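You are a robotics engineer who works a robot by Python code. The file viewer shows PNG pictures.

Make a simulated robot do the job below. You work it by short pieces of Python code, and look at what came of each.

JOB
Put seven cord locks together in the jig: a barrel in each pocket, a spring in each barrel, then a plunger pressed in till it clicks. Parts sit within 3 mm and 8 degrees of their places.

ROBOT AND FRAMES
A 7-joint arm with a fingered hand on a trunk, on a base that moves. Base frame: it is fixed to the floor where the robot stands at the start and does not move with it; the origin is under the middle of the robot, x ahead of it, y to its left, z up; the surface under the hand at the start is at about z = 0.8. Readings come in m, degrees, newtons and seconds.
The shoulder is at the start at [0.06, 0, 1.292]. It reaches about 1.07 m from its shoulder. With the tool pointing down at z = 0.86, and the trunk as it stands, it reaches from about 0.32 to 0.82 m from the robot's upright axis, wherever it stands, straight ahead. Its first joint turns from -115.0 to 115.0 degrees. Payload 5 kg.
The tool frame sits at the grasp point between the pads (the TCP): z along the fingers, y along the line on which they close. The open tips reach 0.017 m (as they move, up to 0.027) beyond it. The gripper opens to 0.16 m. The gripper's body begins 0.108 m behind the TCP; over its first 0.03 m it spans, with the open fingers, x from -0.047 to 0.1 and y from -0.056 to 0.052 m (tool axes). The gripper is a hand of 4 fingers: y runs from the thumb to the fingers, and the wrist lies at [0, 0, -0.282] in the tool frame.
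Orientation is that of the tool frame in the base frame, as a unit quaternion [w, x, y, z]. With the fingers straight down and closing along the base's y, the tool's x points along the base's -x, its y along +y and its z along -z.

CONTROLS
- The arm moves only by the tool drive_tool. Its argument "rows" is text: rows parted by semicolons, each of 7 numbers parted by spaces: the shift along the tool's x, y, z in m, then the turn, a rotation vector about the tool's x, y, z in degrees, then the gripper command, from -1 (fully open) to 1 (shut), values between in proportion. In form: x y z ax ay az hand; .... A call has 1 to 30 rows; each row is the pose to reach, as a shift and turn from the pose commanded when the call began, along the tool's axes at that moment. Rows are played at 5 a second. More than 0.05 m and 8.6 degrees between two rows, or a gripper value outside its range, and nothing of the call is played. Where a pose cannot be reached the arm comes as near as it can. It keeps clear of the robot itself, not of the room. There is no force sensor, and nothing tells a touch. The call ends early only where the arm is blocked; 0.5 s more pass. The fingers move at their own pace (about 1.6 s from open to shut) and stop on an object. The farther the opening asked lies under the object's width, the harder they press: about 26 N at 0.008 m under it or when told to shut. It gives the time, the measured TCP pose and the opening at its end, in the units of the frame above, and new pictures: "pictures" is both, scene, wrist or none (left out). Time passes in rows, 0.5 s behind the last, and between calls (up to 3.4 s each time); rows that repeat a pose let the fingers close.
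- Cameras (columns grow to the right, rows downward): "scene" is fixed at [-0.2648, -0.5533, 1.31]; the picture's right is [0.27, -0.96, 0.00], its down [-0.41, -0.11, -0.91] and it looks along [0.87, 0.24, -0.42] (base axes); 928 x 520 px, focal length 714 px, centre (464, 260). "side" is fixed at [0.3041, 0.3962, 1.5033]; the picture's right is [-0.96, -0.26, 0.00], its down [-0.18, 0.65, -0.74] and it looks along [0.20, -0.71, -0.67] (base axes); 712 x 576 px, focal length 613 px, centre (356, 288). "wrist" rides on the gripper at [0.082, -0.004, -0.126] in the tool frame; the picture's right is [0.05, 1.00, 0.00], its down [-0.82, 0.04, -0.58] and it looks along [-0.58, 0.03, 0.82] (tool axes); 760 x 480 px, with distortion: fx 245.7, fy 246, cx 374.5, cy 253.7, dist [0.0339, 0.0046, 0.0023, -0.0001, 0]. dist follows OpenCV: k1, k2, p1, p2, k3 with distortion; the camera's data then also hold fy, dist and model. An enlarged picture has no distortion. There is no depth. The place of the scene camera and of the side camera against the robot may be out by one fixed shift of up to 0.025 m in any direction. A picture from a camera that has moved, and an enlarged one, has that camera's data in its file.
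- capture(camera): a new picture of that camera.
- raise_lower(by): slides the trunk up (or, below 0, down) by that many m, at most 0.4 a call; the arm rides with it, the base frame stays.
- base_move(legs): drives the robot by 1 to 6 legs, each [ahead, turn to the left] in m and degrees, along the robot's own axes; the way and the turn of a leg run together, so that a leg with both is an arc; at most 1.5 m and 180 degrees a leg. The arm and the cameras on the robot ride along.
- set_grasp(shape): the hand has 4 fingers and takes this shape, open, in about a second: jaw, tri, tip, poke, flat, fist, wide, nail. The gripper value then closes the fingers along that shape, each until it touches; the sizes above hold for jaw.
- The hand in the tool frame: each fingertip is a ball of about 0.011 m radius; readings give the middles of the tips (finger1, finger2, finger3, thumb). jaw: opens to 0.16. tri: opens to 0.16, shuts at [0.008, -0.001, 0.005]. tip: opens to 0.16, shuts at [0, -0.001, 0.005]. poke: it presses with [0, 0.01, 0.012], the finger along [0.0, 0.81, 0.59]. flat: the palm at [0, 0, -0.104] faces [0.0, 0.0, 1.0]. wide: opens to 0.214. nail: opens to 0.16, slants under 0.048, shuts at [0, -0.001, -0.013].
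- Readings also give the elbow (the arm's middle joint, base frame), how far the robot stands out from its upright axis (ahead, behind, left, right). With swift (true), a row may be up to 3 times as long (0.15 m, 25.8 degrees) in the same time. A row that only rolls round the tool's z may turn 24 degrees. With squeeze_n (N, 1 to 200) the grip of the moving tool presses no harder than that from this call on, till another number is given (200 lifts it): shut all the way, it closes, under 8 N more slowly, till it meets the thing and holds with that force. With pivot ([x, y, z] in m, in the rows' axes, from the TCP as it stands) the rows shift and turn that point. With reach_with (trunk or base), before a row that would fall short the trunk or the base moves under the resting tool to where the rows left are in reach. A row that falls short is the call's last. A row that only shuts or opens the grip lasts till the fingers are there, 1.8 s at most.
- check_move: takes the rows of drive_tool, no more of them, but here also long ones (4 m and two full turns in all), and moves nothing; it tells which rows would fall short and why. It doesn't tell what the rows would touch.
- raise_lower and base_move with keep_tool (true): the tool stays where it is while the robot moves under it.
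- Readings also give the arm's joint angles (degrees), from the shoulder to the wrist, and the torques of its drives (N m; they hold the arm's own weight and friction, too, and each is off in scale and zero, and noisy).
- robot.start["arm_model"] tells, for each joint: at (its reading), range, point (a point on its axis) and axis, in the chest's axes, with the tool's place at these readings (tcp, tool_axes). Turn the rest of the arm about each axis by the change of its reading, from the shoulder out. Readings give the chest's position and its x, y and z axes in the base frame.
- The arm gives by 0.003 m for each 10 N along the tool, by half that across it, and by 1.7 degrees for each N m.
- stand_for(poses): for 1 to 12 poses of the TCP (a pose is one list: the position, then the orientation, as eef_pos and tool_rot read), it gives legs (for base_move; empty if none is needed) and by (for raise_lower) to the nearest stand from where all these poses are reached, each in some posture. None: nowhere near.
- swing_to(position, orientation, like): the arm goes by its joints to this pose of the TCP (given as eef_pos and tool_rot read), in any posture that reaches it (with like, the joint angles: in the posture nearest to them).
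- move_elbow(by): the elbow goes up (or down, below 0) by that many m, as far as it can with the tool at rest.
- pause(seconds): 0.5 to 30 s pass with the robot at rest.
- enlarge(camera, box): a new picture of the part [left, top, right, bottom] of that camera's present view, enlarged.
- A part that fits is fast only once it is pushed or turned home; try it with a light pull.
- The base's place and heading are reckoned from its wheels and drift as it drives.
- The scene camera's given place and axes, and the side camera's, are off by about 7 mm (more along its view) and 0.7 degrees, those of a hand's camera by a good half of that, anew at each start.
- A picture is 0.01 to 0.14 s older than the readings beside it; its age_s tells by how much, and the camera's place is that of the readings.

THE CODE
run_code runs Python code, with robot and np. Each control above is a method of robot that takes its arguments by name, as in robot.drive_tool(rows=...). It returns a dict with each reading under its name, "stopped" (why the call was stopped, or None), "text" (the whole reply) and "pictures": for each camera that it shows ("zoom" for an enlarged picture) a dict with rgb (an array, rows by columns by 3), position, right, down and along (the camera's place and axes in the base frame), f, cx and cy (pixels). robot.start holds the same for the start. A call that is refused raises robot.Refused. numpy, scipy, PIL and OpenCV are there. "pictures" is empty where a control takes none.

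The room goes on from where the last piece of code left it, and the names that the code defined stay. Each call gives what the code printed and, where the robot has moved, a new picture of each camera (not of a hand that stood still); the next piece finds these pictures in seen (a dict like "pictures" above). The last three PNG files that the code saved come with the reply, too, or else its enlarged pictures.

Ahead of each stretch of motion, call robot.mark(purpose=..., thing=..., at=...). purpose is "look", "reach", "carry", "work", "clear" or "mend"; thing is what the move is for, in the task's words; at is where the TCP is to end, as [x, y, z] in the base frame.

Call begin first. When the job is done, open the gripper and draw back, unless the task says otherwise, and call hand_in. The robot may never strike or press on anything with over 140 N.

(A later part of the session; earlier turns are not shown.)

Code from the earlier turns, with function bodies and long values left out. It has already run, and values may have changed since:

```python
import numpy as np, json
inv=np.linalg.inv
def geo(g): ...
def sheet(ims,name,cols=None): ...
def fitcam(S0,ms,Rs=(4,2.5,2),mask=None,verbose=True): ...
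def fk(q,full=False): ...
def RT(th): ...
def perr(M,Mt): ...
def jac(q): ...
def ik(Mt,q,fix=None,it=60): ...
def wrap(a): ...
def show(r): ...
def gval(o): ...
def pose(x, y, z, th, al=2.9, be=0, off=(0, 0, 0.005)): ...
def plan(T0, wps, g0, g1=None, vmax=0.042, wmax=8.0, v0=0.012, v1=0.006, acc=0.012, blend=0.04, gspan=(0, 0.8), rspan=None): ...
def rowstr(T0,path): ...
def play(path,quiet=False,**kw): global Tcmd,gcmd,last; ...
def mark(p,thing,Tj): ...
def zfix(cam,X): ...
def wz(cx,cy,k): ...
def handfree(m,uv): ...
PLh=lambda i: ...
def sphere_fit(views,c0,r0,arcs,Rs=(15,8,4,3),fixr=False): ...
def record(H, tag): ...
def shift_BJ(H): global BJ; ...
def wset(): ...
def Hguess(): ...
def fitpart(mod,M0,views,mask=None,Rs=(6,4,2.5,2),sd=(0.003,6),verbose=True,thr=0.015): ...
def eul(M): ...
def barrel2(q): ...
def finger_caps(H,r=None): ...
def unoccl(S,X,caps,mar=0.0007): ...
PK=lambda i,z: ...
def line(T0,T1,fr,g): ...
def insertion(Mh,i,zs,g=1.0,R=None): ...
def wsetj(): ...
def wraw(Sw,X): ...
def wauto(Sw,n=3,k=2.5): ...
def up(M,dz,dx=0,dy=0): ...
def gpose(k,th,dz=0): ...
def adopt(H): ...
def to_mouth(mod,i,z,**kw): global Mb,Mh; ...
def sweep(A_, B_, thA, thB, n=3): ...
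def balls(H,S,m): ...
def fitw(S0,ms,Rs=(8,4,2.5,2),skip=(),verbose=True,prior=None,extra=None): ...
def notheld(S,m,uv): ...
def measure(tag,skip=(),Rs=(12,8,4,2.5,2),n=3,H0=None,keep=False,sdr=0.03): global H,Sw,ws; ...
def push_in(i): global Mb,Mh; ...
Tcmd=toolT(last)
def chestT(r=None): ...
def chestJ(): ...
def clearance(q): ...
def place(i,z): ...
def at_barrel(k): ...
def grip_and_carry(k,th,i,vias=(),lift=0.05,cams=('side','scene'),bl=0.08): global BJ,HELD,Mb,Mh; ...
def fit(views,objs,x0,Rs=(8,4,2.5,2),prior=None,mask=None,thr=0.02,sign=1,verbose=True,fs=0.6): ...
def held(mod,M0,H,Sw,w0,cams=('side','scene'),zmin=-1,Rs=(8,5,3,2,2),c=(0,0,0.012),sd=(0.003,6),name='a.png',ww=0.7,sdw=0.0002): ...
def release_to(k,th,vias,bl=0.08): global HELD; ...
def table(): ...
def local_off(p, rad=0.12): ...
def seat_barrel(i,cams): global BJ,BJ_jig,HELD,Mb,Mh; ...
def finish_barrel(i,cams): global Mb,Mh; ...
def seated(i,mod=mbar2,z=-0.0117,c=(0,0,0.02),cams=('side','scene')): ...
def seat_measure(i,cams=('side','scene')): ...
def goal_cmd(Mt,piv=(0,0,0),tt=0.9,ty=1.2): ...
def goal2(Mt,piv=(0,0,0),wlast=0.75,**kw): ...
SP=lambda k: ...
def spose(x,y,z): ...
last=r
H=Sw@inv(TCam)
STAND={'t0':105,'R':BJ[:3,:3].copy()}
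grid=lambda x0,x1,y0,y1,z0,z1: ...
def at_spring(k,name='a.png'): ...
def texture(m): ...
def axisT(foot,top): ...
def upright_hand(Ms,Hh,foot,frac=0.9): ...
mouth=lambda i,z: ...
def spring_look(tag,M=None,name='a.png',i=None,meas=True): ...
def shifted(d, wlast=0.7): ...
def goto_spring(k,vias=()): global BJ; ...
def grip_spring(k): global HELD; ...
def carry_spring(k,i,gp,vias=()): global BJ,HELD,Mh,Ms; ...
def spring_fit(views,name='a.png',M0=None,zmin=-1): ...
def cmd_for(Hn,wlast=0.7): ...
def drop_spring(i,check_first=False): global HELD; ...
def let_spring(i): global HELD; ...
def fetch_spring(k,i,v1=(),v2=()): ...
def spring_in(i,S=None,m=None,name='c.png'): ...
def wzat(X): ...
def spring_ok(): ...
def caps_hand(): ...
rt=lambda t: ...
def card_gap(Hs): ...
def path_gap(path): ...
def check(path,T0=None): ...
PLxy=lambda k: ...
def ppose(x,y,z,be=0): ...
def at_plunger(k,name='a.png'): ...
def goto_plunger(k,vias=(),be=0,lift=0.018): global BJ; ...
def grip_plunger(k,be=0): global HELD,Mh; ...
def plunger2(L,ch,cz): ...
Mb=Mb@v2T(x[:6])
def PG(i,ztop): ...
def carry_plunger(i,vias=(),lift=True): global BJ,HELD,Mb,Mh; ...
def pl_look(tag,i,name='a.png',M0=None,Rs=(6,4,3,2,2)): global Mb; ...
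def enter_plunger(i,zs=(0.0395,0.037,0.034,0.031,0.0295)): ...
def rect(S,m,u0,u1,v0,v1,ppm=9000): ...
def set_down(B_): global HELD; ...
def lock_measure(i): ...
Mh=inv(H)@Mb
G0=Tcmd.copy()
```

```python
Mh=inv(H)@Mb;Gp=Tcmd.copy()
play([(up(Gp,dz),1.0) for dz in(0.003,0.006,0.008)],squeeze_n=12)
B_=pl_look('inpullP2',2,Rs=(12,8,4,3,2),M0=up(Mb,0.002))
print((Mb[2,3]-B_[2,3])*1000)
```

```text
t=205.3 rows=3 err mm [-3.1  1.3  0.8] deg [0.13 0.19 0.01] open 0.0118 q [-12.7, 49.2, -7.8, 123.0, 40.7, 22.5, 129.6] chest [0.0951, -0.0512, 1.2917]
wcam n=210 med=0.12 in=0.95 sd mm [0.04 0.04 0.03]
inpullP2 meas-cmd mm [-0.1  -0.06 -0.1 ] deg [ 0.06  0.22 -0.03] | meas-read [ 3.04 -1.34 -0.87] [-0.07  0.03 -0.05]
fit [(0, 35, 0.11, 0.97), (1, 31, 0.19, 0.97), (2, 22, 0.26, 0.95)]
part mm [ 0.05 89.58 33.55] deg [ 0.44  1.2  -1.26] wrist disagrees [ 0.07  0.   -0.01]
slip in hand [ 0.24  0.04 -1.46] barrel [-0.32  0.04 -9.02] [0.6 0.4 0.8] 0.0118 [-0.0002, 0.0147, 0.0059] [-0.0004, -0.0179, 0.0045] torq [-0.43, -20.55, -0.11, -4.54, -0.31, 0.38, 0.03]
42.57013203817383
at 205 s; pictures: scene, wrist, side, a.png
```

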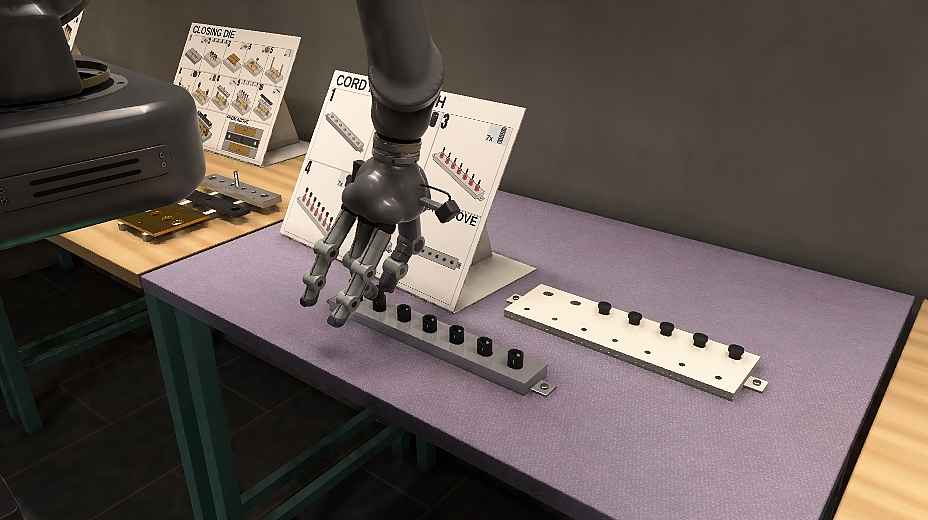

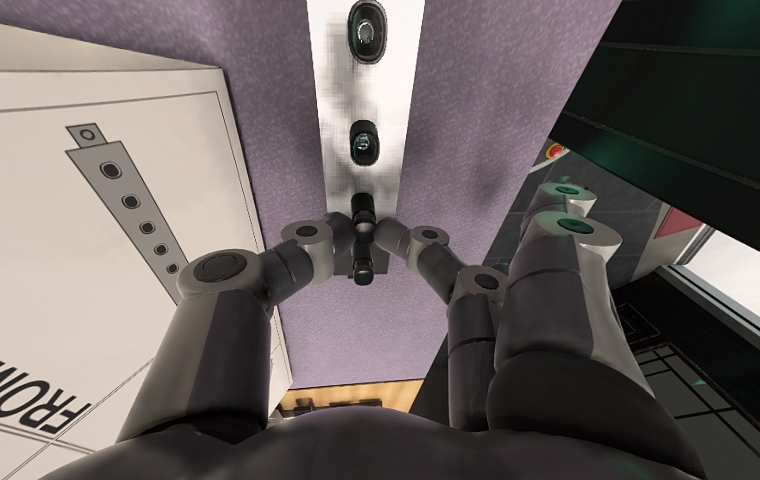

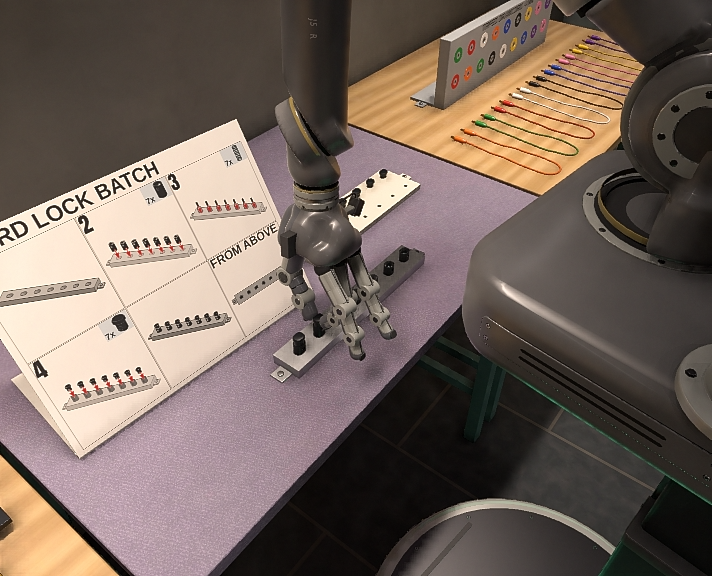

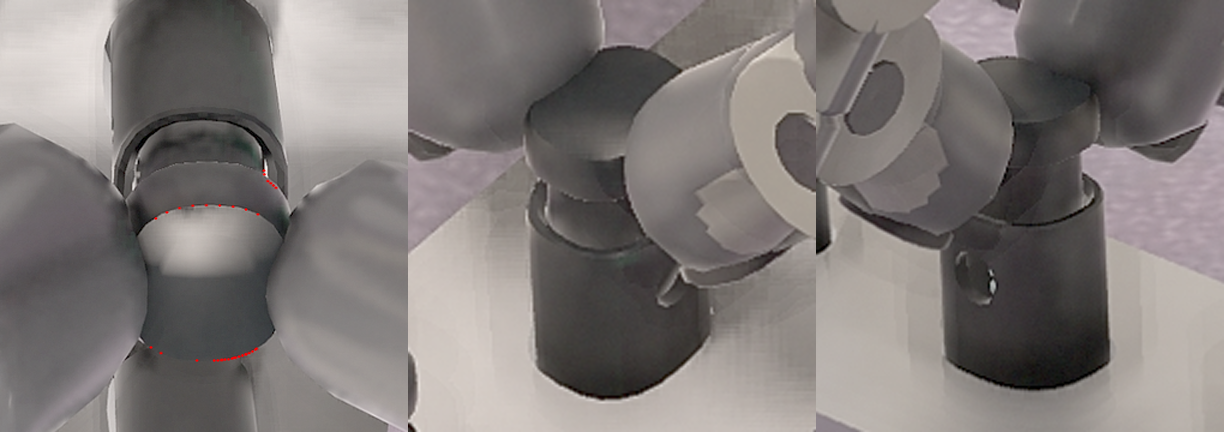

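```python
set_down(B_)
goto_plunger(3,[ppose(0.015,-0.085,0.064,0)],lift=0.034)
sheet(lock_measure(2),'b.png')
```

```text
t=210.5 rows=14 err mm [-2.7  3.3 -1. ] deg [ 0.19  0.39 -0.07] open 0.0323 q [-2.6, 69.3, -23.9, 78.8, 20.1, 49.4, 126.8] chest [0.0951, -0.0513, 1.2922]
wcam n=188 med=0.26 in=0.91 sd mm [0.04 0.04 0.02]
gP3 meas-cmd mm [ 0.13  2.2  -0.38] deg [ 0.05  0.44 -0.07] | meas-read [ 2.82 -1.1   0.57] [-0.14  0.05  0.  ]
head top in hand [ 2.21 -1.19  5.76] hand z 13.18 [[0.0303, 0.1253, -0.015], [0.0002, 0.0254, 0.0057], [-0.0303, 0.1238, -0.0147], [-0.0002, -0.0293, 0.0038]]
lock 2 barrel [ -0.02   0.07 -11.81] [ 0.1 -0.5  0.7] | plunger top in barrel [ 0.12 -0.02 42.59] [-0.   0.3 -1. ] [0.84, 0.92] [0.99, 0.9]
at 211 s; pictures: scene, wrist, side, a.png, b.png
```

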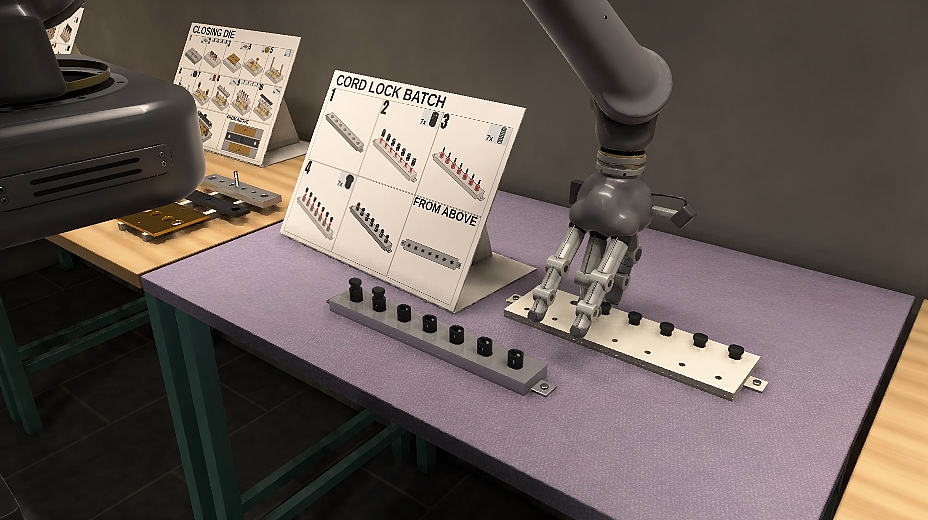

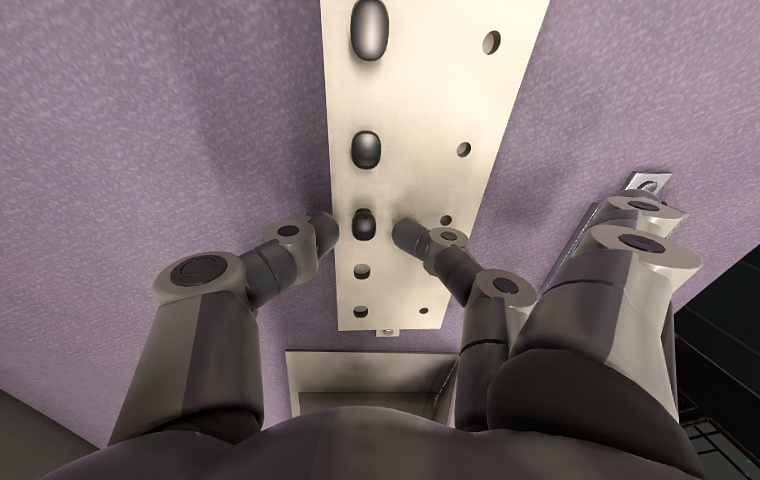

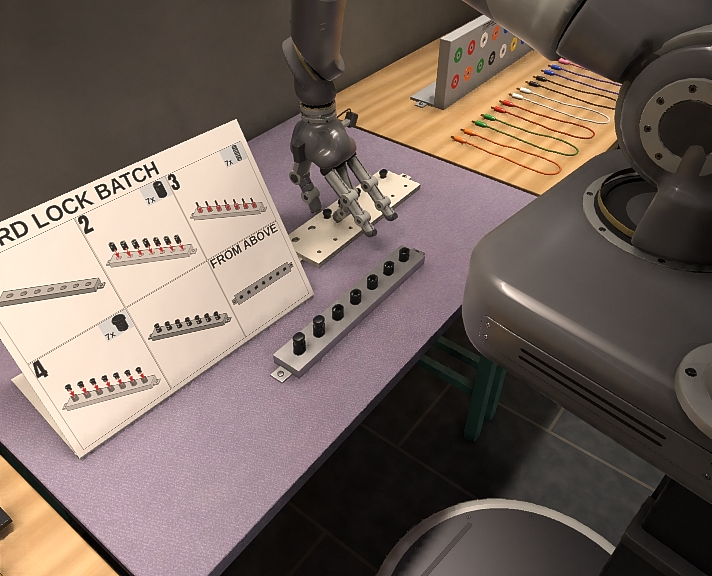

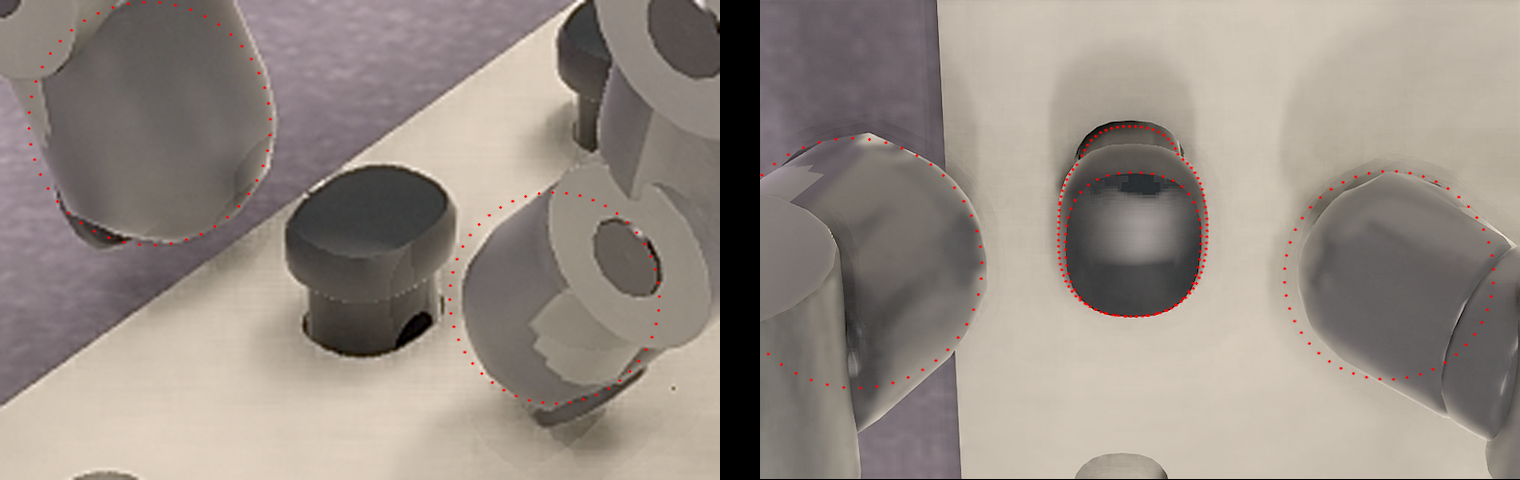

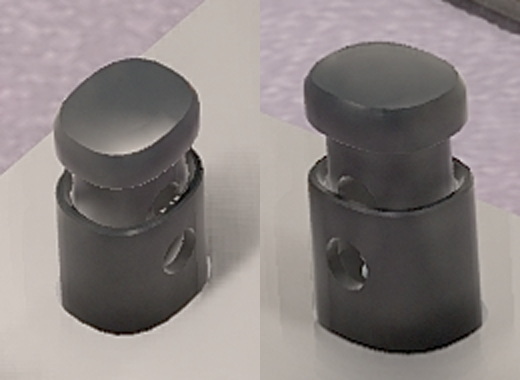

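```python
gp=grip_plunger(3)
assert 0.009<last['opening']<0.016
carry_plunger(3,[ppose(0.02,-0.08,0.063)])
print(eul(Mb), Mh[:3,3]*1000, eul(Mh))
```

```text
0.0136 [[0.0305, 0.1068, -0.0012], [0.0004, 0.0134, 0.0052], [-0.0298, 0.1073, -0.0001], [0.0002, -0.0204, 0.0036]]
t=216.0 rows=15 err mm [-2.6  2.3  0.7] deg [0.24 0.65 0.19] open 0.0136 q [-18.0, 47.7, -14.2, 125.1, 38.1, 18.6, 134.1] chest [0.0951, -0.0512, 1.292]
wcam n=264 med=0.18 in=0.90 sd mm [0.04 0.05 0.02]
hovP3 meas-cmd mm [ 0.46  0.73 -0.65] deg [0.25 0.54 0.14] | meas-read [ 3.04 -1.57 -1.4 ] [ 0.01 -0.11 -0.05]
fit [(0, 101, 0.27, 0.79), (1, 57, 0.25, 0.88), (2, 46, 0.16, 0.85)]
part mm [ 0.97 45.96 42.99] deg [-0.14  0.94  1.58] wrist disagrees [ 0.02 -0.06  0.06]
foot - mouth [0.23 1.42 4.5 ] [[0.0301, 0.0972, 0.0041], [-0.001, 0.0137, 0.0067], [-0.0306, 0.108, -0.0017], [-0.0001, -0.0194, 0.0037]]
[-0.1407  0.9428  1.5776] [-0.7233 -1.3439  4.4766] [179.5265   2.7881 -91.283 ]
at 216 s; pictures: scene, wrist, side, a.png
```

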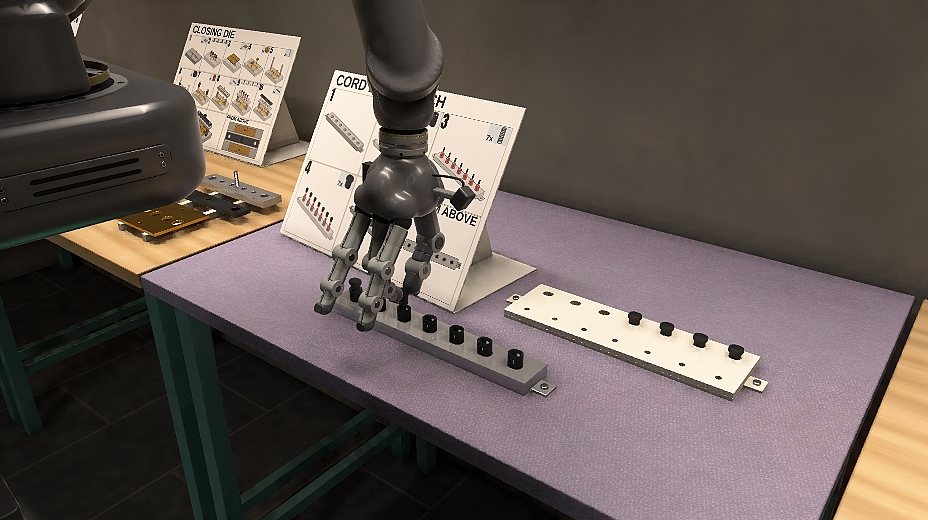

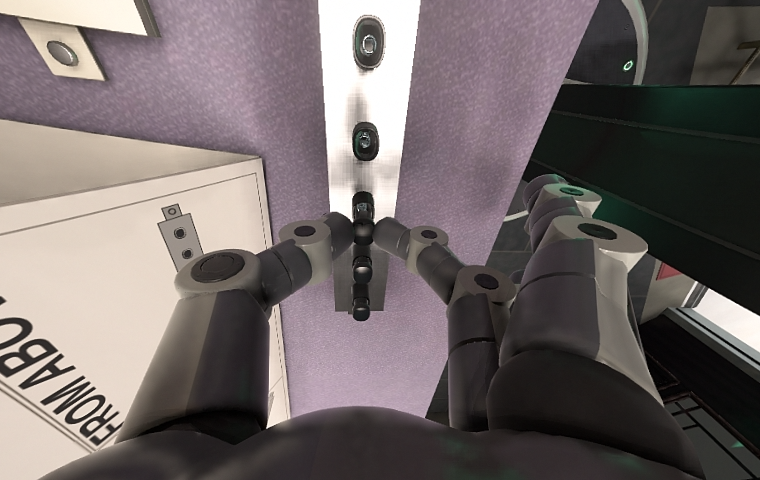

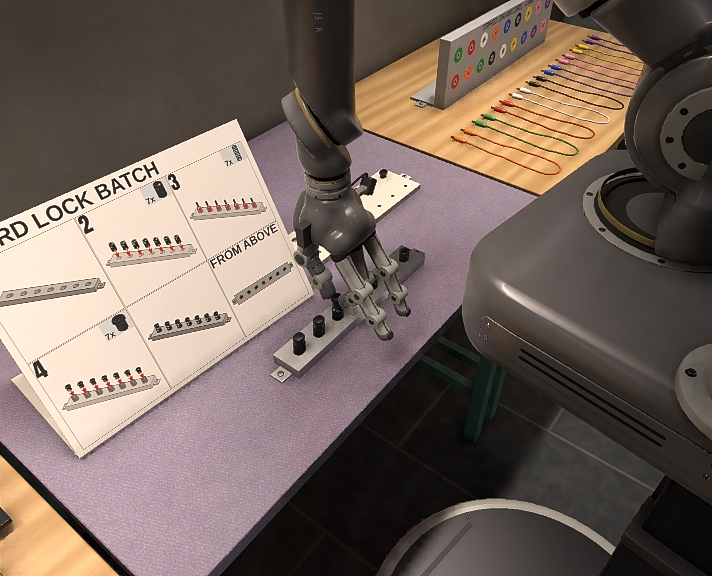

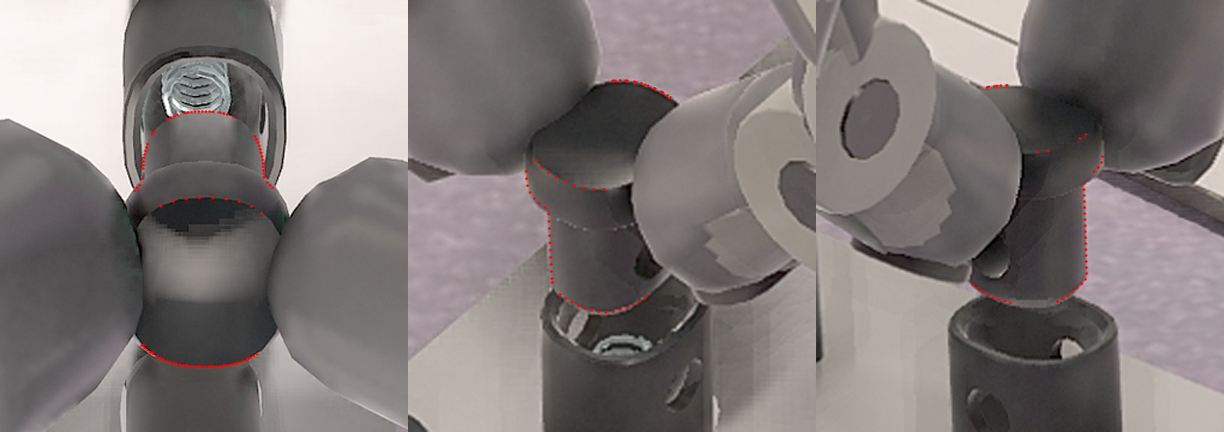

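```python
def press_home(i,zs=(0.0400,0.037,0.034,0.031,0.0285,0.026,0.0245)):
    global Mh,B_
    mark('work','plunger',PG(i,0.0305)@inv(Mh))
    play([(goal2(PG(i,z),piv=(0,0,-0.015),tt=1.2,ty=1.5),1.0) for z in zs],squeeze_n=20)
    B_=pl_look('pressP%d'%i,i,M0=PG(i,0.0305),Rs=(10,6,4,3,2));Mh=inv(H)@Mb
    print('top over foot',(Mb[2,3]-B_[2,3])*1000)
def pull_test(i,dzs=(0.003,0.0055,0.0075)):
    global B_
    Gp=Tcmd.copy()
    play([(up(Gp,dz),1.0) for dz in dzs],squeeze_n=12)
    B_=pl_look('inpullP%d'%i,i,Rs=(12,8,4,3,2),M0=up(Mb,0.002))
    print('top over foot',(Mb[2,3]-B_[2,3])*1000)
press_home(3)
```

```text
t=217.7 rows=7 err mm [-3.   1.2  4. ] deg [0.27 0.49 0.19] open 0.0137 q [-15.9, 49.7, -12.3, 124.3, 39.6, 16.5, 132.9] chest [0.0946, -0.0509, 1.2921]
wcam n=236 med=0.15 in=0.93 sd mm [0.04 0.04 0.02]
pressP3 meas-cmd mm [ 0.26 -0.57  3.53] deg [0.34 0.51 0.22] | meas-read [ 3.29 -1.8  -0.46] [0.07 0.02 0.03]
fit [(0, 58, 0.15, 1.0), (1, 29, 0.12, 1.0), (2, 17, 0.19, 0.82)]
part mm [-0.31 43.47 30.42] deg [ 1.51 -0.92  1.86] wrist disagrees [ 0.1  -0.01 -0.01]
slip in hand [-0.9   0.09  1.87] barrel [  0.64  -0.08 -12.05] [ 2.3 -1.6  0.3] 0.0137 [-0.0001, 0.0142, 0.0049] [-0.0006, -0.0184, 0.0028] torq [1.01, -16.91, -1.0, -2.79, -0.29, -0.3, -0.21]
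top over foot 42.46876571688955
at 218 s; pictures: scene, wrist, side, a.png
```

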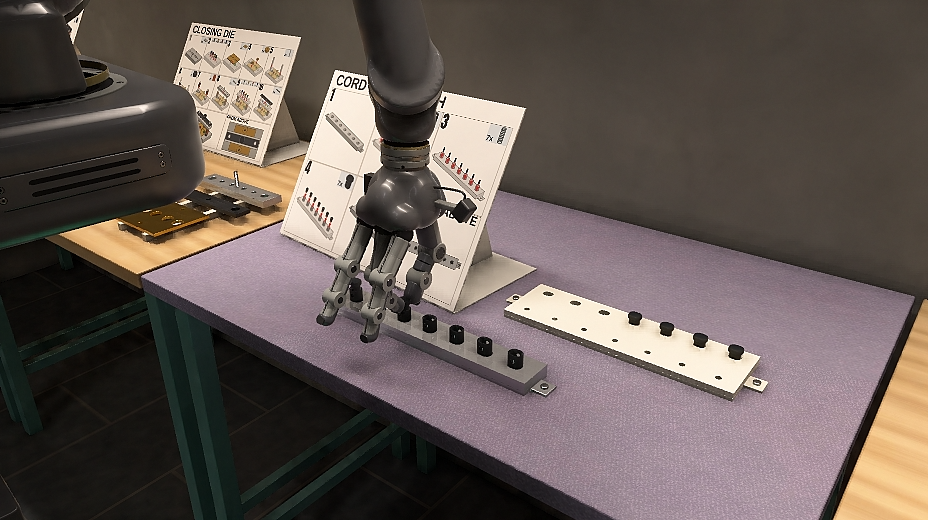

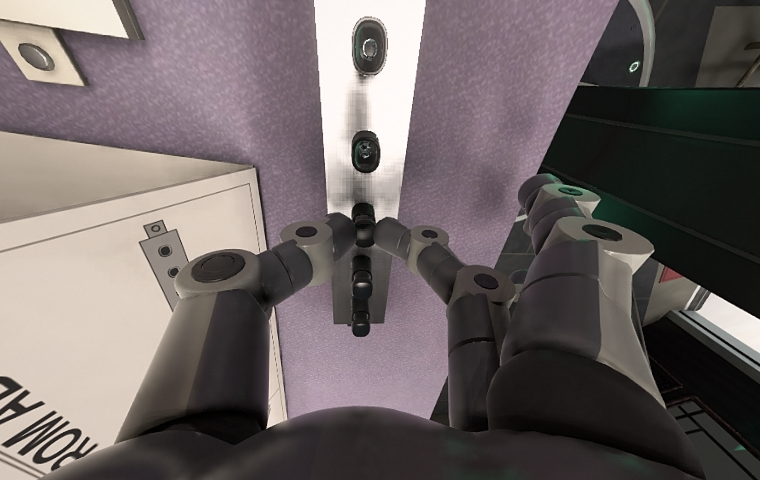

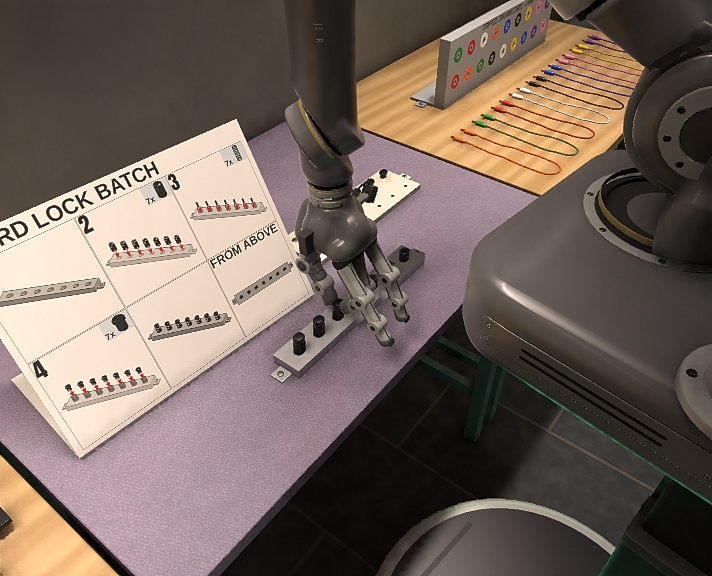

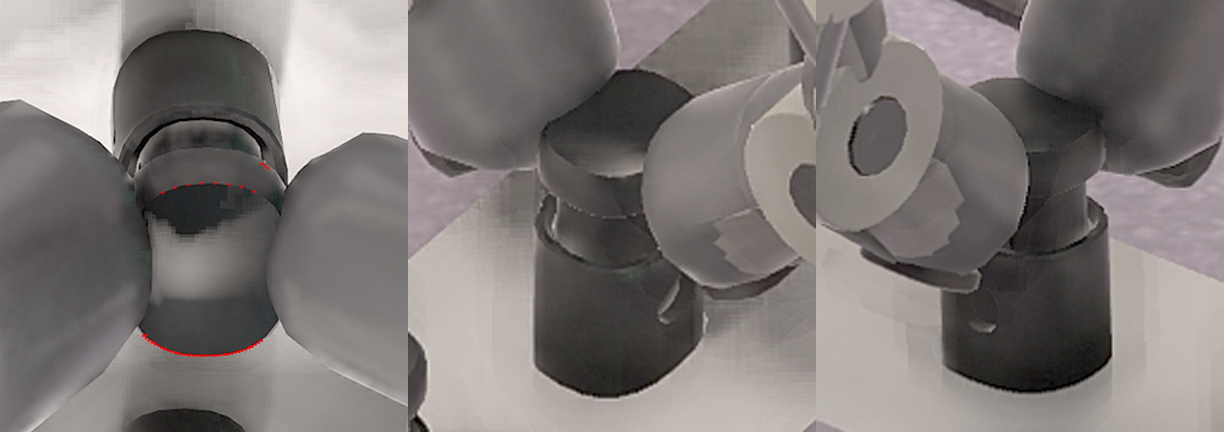

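```python
def pull_test(i,dzs=(0.003,0.0055,0.0075)):
    global B_
    Gp=Tcmd.copy();d=STAND['R']@np.array([*(PK(i,0)[:2,3]-Mb[:2,3]),0])*0.7
    play([(up(Gp,dz,d[0],d[1]),1.0) for dz in dzs],squeeze_n=12)
    B_=pl_look('inpullP%d'%i,i,Rs=(12,8,4,3,2),M0=up(Mb,0.002))
    print('top over foot',(Mb[2,3]-B_[2,3])*1000)
print(STAND['R'])
pull_test(3)
```

```text
[[ 0.9242  0.382   0.    ]
 [-0.382   0.9242 -0.    ]
 [-0.      0.      1.    ]]
t=218.6 rows=3 err mm [-1.8  1.7 -0.1] deg [0.43 0.52 0.34] open 0.0125 q [-16.8, 49.1, -13.0, 124.6, 39.4, 17.2, 133.2] chest [0.0951, -0.0511, 1.2919]
wcam n=232 med=0.13 in=0.93 sd mm [0.04 0.04 0.02]
inpullP3 meas-cmd mm [ 0.18  0.09 -0.31] deg [0.28 0.59 0.21] | meas-read [ 2.01 -1.63 -0.2 ] [-0.15  0.07 -0.13]
fit [(0, 60, 0.12, 1.0), (1, 33, 0.09, 1.0), (2, 20, 0.57, 0.8)]
part mm [-0.1  45.09 32.42] deg [ 0.27 -0.26  0.69] wrist disagrees [ 0.14  0.04 -0.02]
slip in hand [ 0.05 -0.15 -1.66] barrel [  0.78   0.61 -10.14] [ 1.2 -1.4  0.3] 0.0125 [0.0008, 0.0147, 0.0053] [-0.0006, -0.0184, 0.0028] torq [0.09, -20.65, -1.34, -4.18, -0.28, 0.14, 0.03]
top over foot 42.55768614558572
at 219 s; pictures: scene, wrist, side, a.png
```

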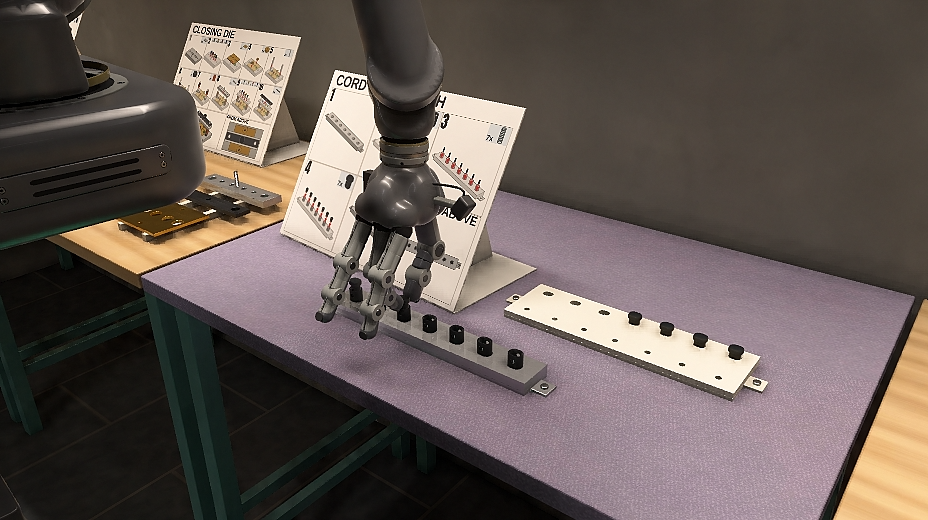

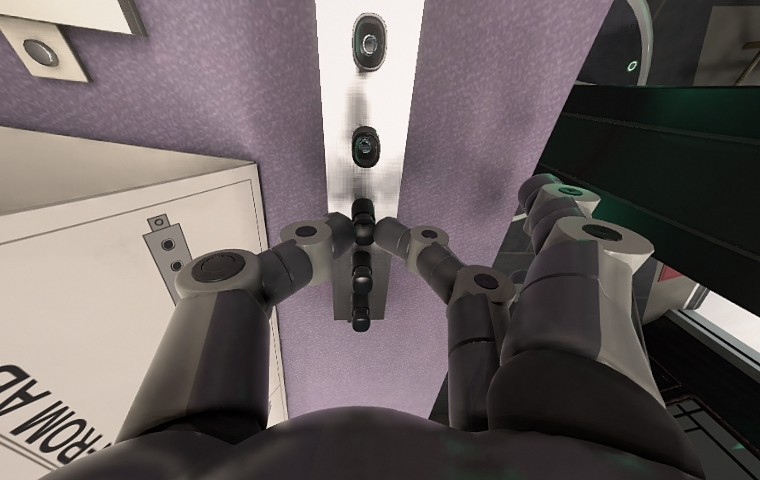

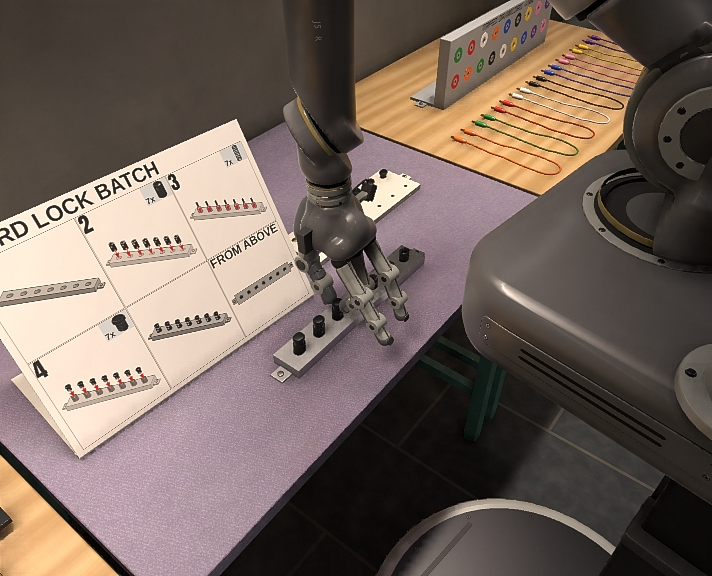

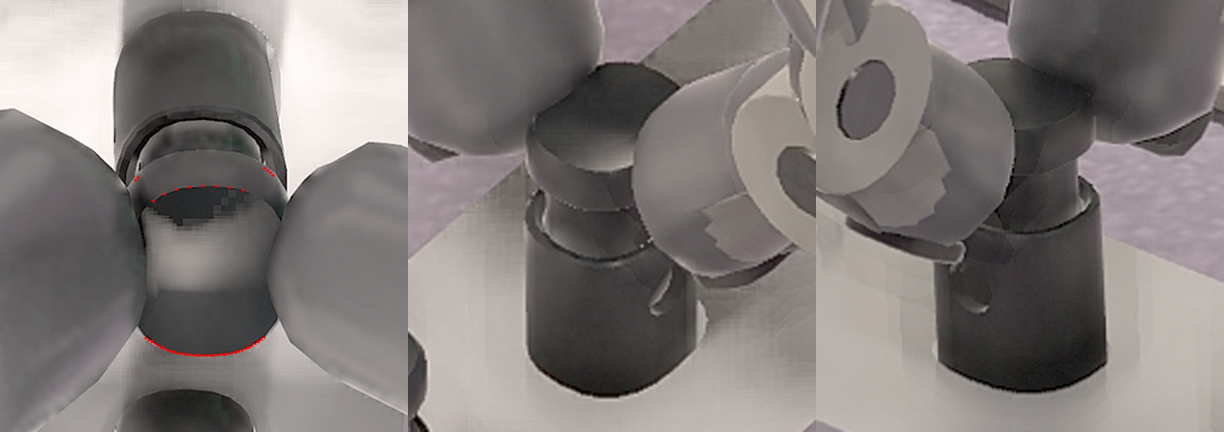

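```python
set_down(B_)
goto_plunger(4,[ppose(0.03,-0.07,0.064,0)],lift=0.034)
sheet(lock_measure(3),'b.png')
```

```text
t=224.2 rows=13 err mm [-3.1  2.1 -0.4] deg [ 0.13  0.3  -0.07] open 0.0327 q [2.2, 70.9, -23.7, 74.4, 17.6, 51.8, 124.4] chest [0.095, -0.0512, 1.2922]
wcam n=212 med=0.21 in=0.92 sd mm [0.04 0.04 0.02]
gP4 meas-cmd mm [-0.28  0.33  0.04] deg [-0.03  0.4  -0.11] | meas-read [ 2.83 -1.74  0.47] [-0.16  0.11 -0.04]
head top in hand [ 0.32 -1.62  6.16] hand z 13.6 [[0.0302, 0.1187, -0.0097], [-0.0001, 0.0252, 0.0059], [-0.03, 0.1245, -0.0151], [-0.0005, -0.0281, 0.0044]]
lock 3 barrel [  0.48   0.29 -11.75] [ 0.1 -0.1  0.3] | plunger top in barrel [ 0.   -0.   42.54] [-0.  -0.2 -0.1] [0.86, 0.97] [0.99, 0.9]
at 224 s; pictures: scene, wrist, side, a.png, b.png
```

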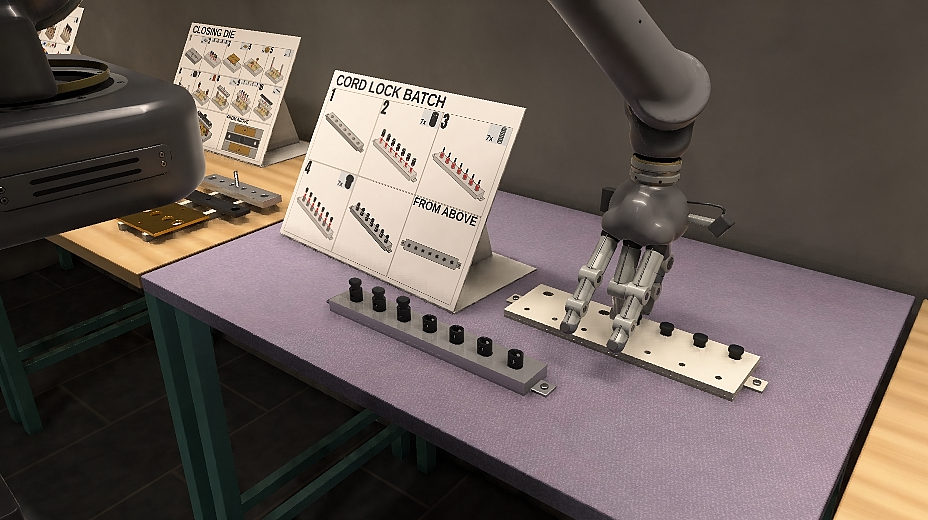

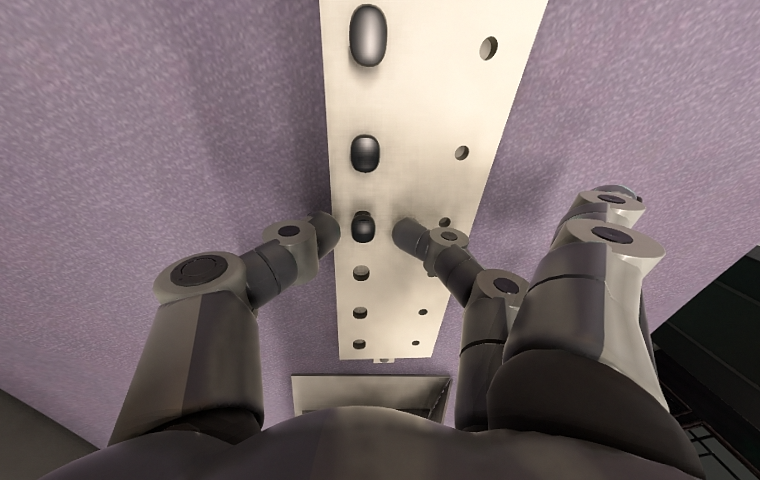

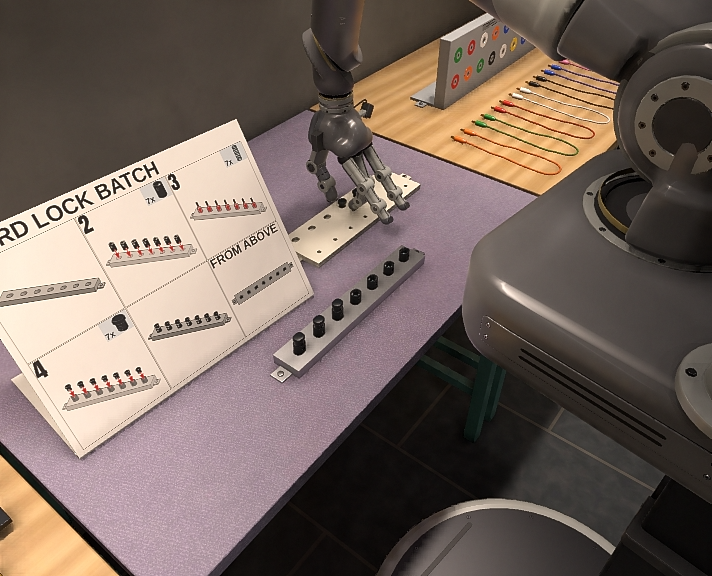

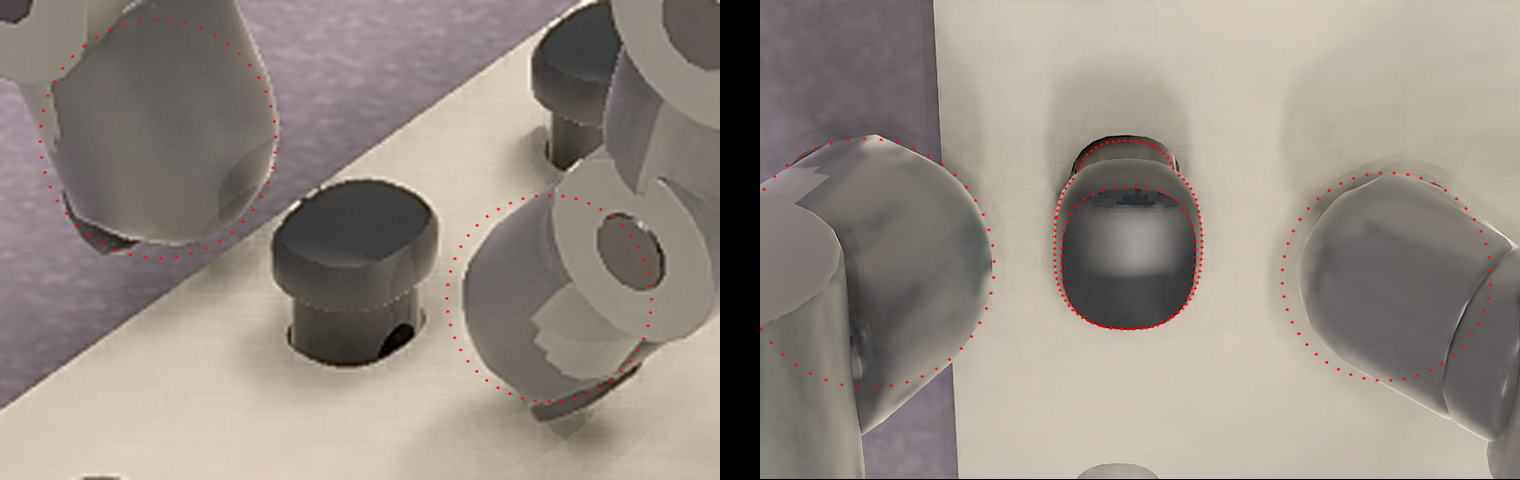

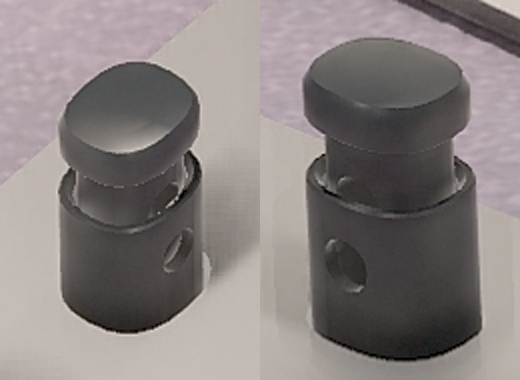

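```python
gp=grip_plunger(4)
assert 0.009<last['opening']<0.016
carry_plunger(4)
print(eul(Mb), Mh[:3,3]*1000, eul(Mh))
```

```text
0.0122 [[0.0297, 0.1062, -0.0025], [-0.0003, 0.0141, 0.0058], [-0.0295, 0.1075, -0.0019], [-0.0003, -0.0204, 0.0037]]
t=229.6 rows=14 err mm [-2.3  1.4  0.1] deg [ 0.42  0.52 -0.15] open 0.0126 q [-12.0, 47.8, -14.6, 124.6, 36.8, 18.8, 129.4] chest [0.0953, -0.0515, 1.2922]
wcam n=270 med=0.17 in=0.89 sd mm [0.04 0.04 0.02]
hovP4 meas-cmd mm [ 0.07 -0.12 -0.14] deg [ 0.18  0.52 -0.18] | meas-read [ 2.39 -1.53 -0.2 ] [-0.23  0.   -0.03]
fit [(0, 108, 0.21, 0.83), (1, 56, 0.28, 0.89), (2, 52, 0.44, 0.75)]
part mm [ 0.23 -0.86 43.88] deg [ 0.22 -0.42  0.24] wrist disagrees [ 0.05 -0.02  0.05]
foot - mouth [ 0.05 -0.34  5.38] [[0.0298, 0.094, 0.0052], [-0.0003, 0.0141, 0.0058], [-0.0305, 0.1006, 0.0021], [-0.0006, -0.0193, 0.0036]]
[ 0.222  -0.4218  0.2361] [ 0.3119 -1.0423  4.1191] [-179.9834    4.1401  -90.3506]
at 230 s; pictures: scene, wrist, side, a.png
```

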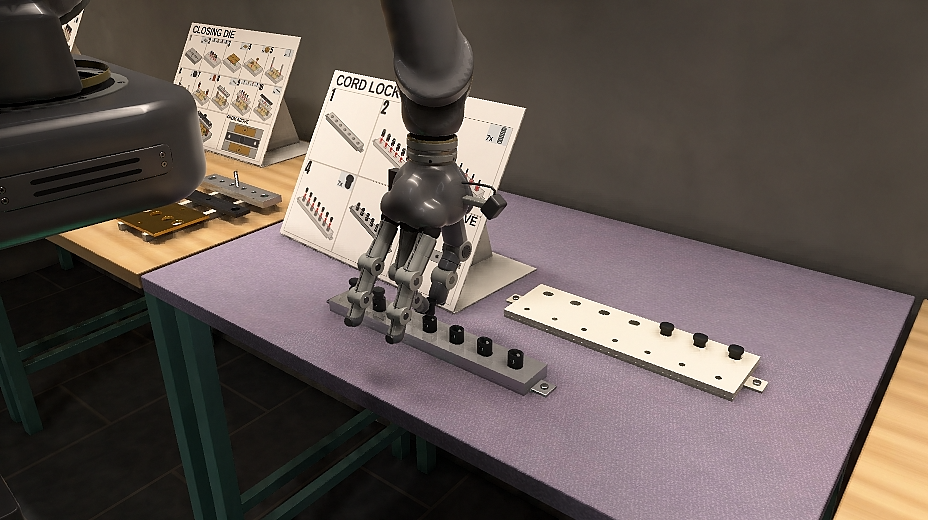

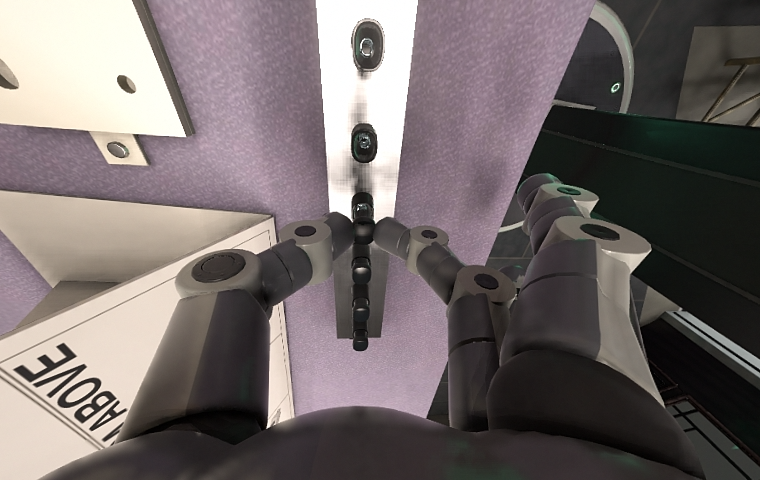

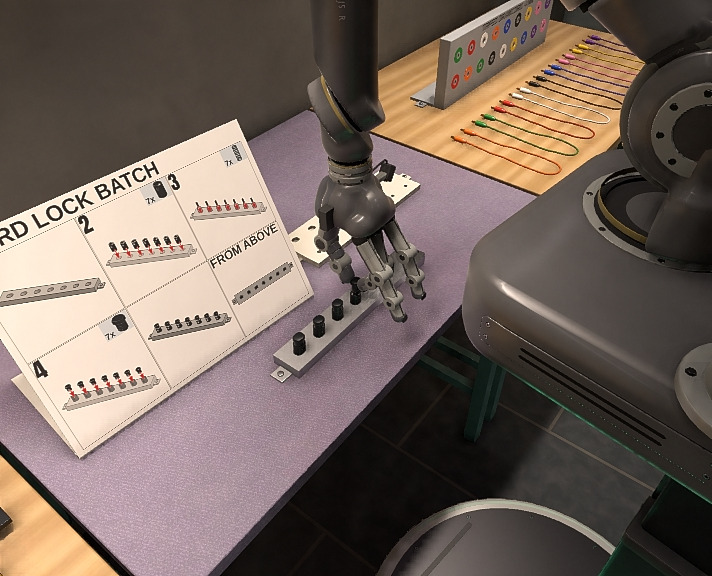

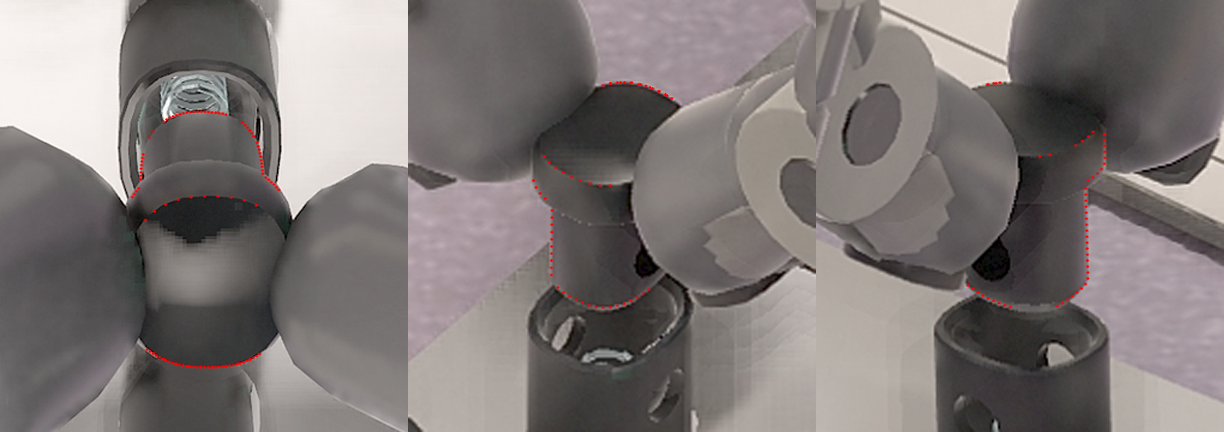

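```python
press_home(4)
if abs((Mb[2,3]-B_[2,3])-0.0425)<0.0004: pull_test(4,(0.003,0.006,0.008))
```

```text
t=231.2 rows=7 err mm [-2.8  1.4  4.3] deg [ 0.42  0.52 -0.15] open 0.0126 q [-10.5, 50.0, -13.0, 123.5, 38.3, 17.0, 128.7] chest [0.0942, -0.0517, 1.2929]
wcam n=245 med=0.14 in=0.91 sd mm [0.04 0.04 0.02]
pressP4 meas-cmd mm [ 0.38 -0.35  4.03] deg [ 0.25  0.45 -0.25] | meas-read [ 3.18 -1.77 -0.24] [-0.17 -0.07 -0.1 ]
fit [(0, 62, 0.1, 1.0), (1, 34, 0.16, 0.97), (2, 23, 0.12, 0.96)]
part mm [-0.29 -0.72 30.35] deg [ 0.24 -0.79  1.22] wrist disagrees [ 0.05 -0.   -0.01]
slip in hand [-0.83  0.03  1.71] barrel [  0.38  -0.25 -12.14] [ 1.  -1.1  0.1] 0.0126 [-0.0006, 0.0149, 0.0058] [0.0004, -0.0181, 0.0032] torq [0.48, -15.18, 0.3, -3.32, -0.23, 0.03, -0.1]
top over foot 42.49194524920871
t=232.2 rows=3 err mm [-2.9  0.7 -0.5] deg [ 0.42  0.52 -0.15] open 0.0114 q [-11.0, 49.4, -13.5, 123.8, 38.0, 17.5, 128.8] chest [0.0947, -0.0521, 1.2926]
wcam n=246 med=0.13 in=0.92 sd mm [0.04 0.04 0.02]
inpullP4 meas-cmd mm [ 0.19 -0.7  -0.26] deg [ 0.21  0.56 -0.18] | meas-read [ 3.11 -1.43  0.26] [-0.2   0.04 -0.03]
fit [(0, 67, 0.16, 1.0), (1, 33, 0.13, 1.0), (2, 30, 0.51, 0.77)]
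part mm [-0.31 -0.52 32.44] deg [ 0.46 -0.73  1.19] wrist disagrees [ 0.2  -0.02 -0.07]
slip in hand [-0.04  0.04 -1.61] barrel [  0.72  -0.07 -10.14] [ 0.9 -1.6  0.3] 0.0114 [-0.0006, 0.0149, 0.0058] [0.0, -0.0188, 0.0042] torq [-0.1, -20.94, -0.93, -4.49, -0.3, 0.18, -0.05]
top over foot 42.58264201875865
at 232 s; pictures: scene, wrist, side, a.png
```

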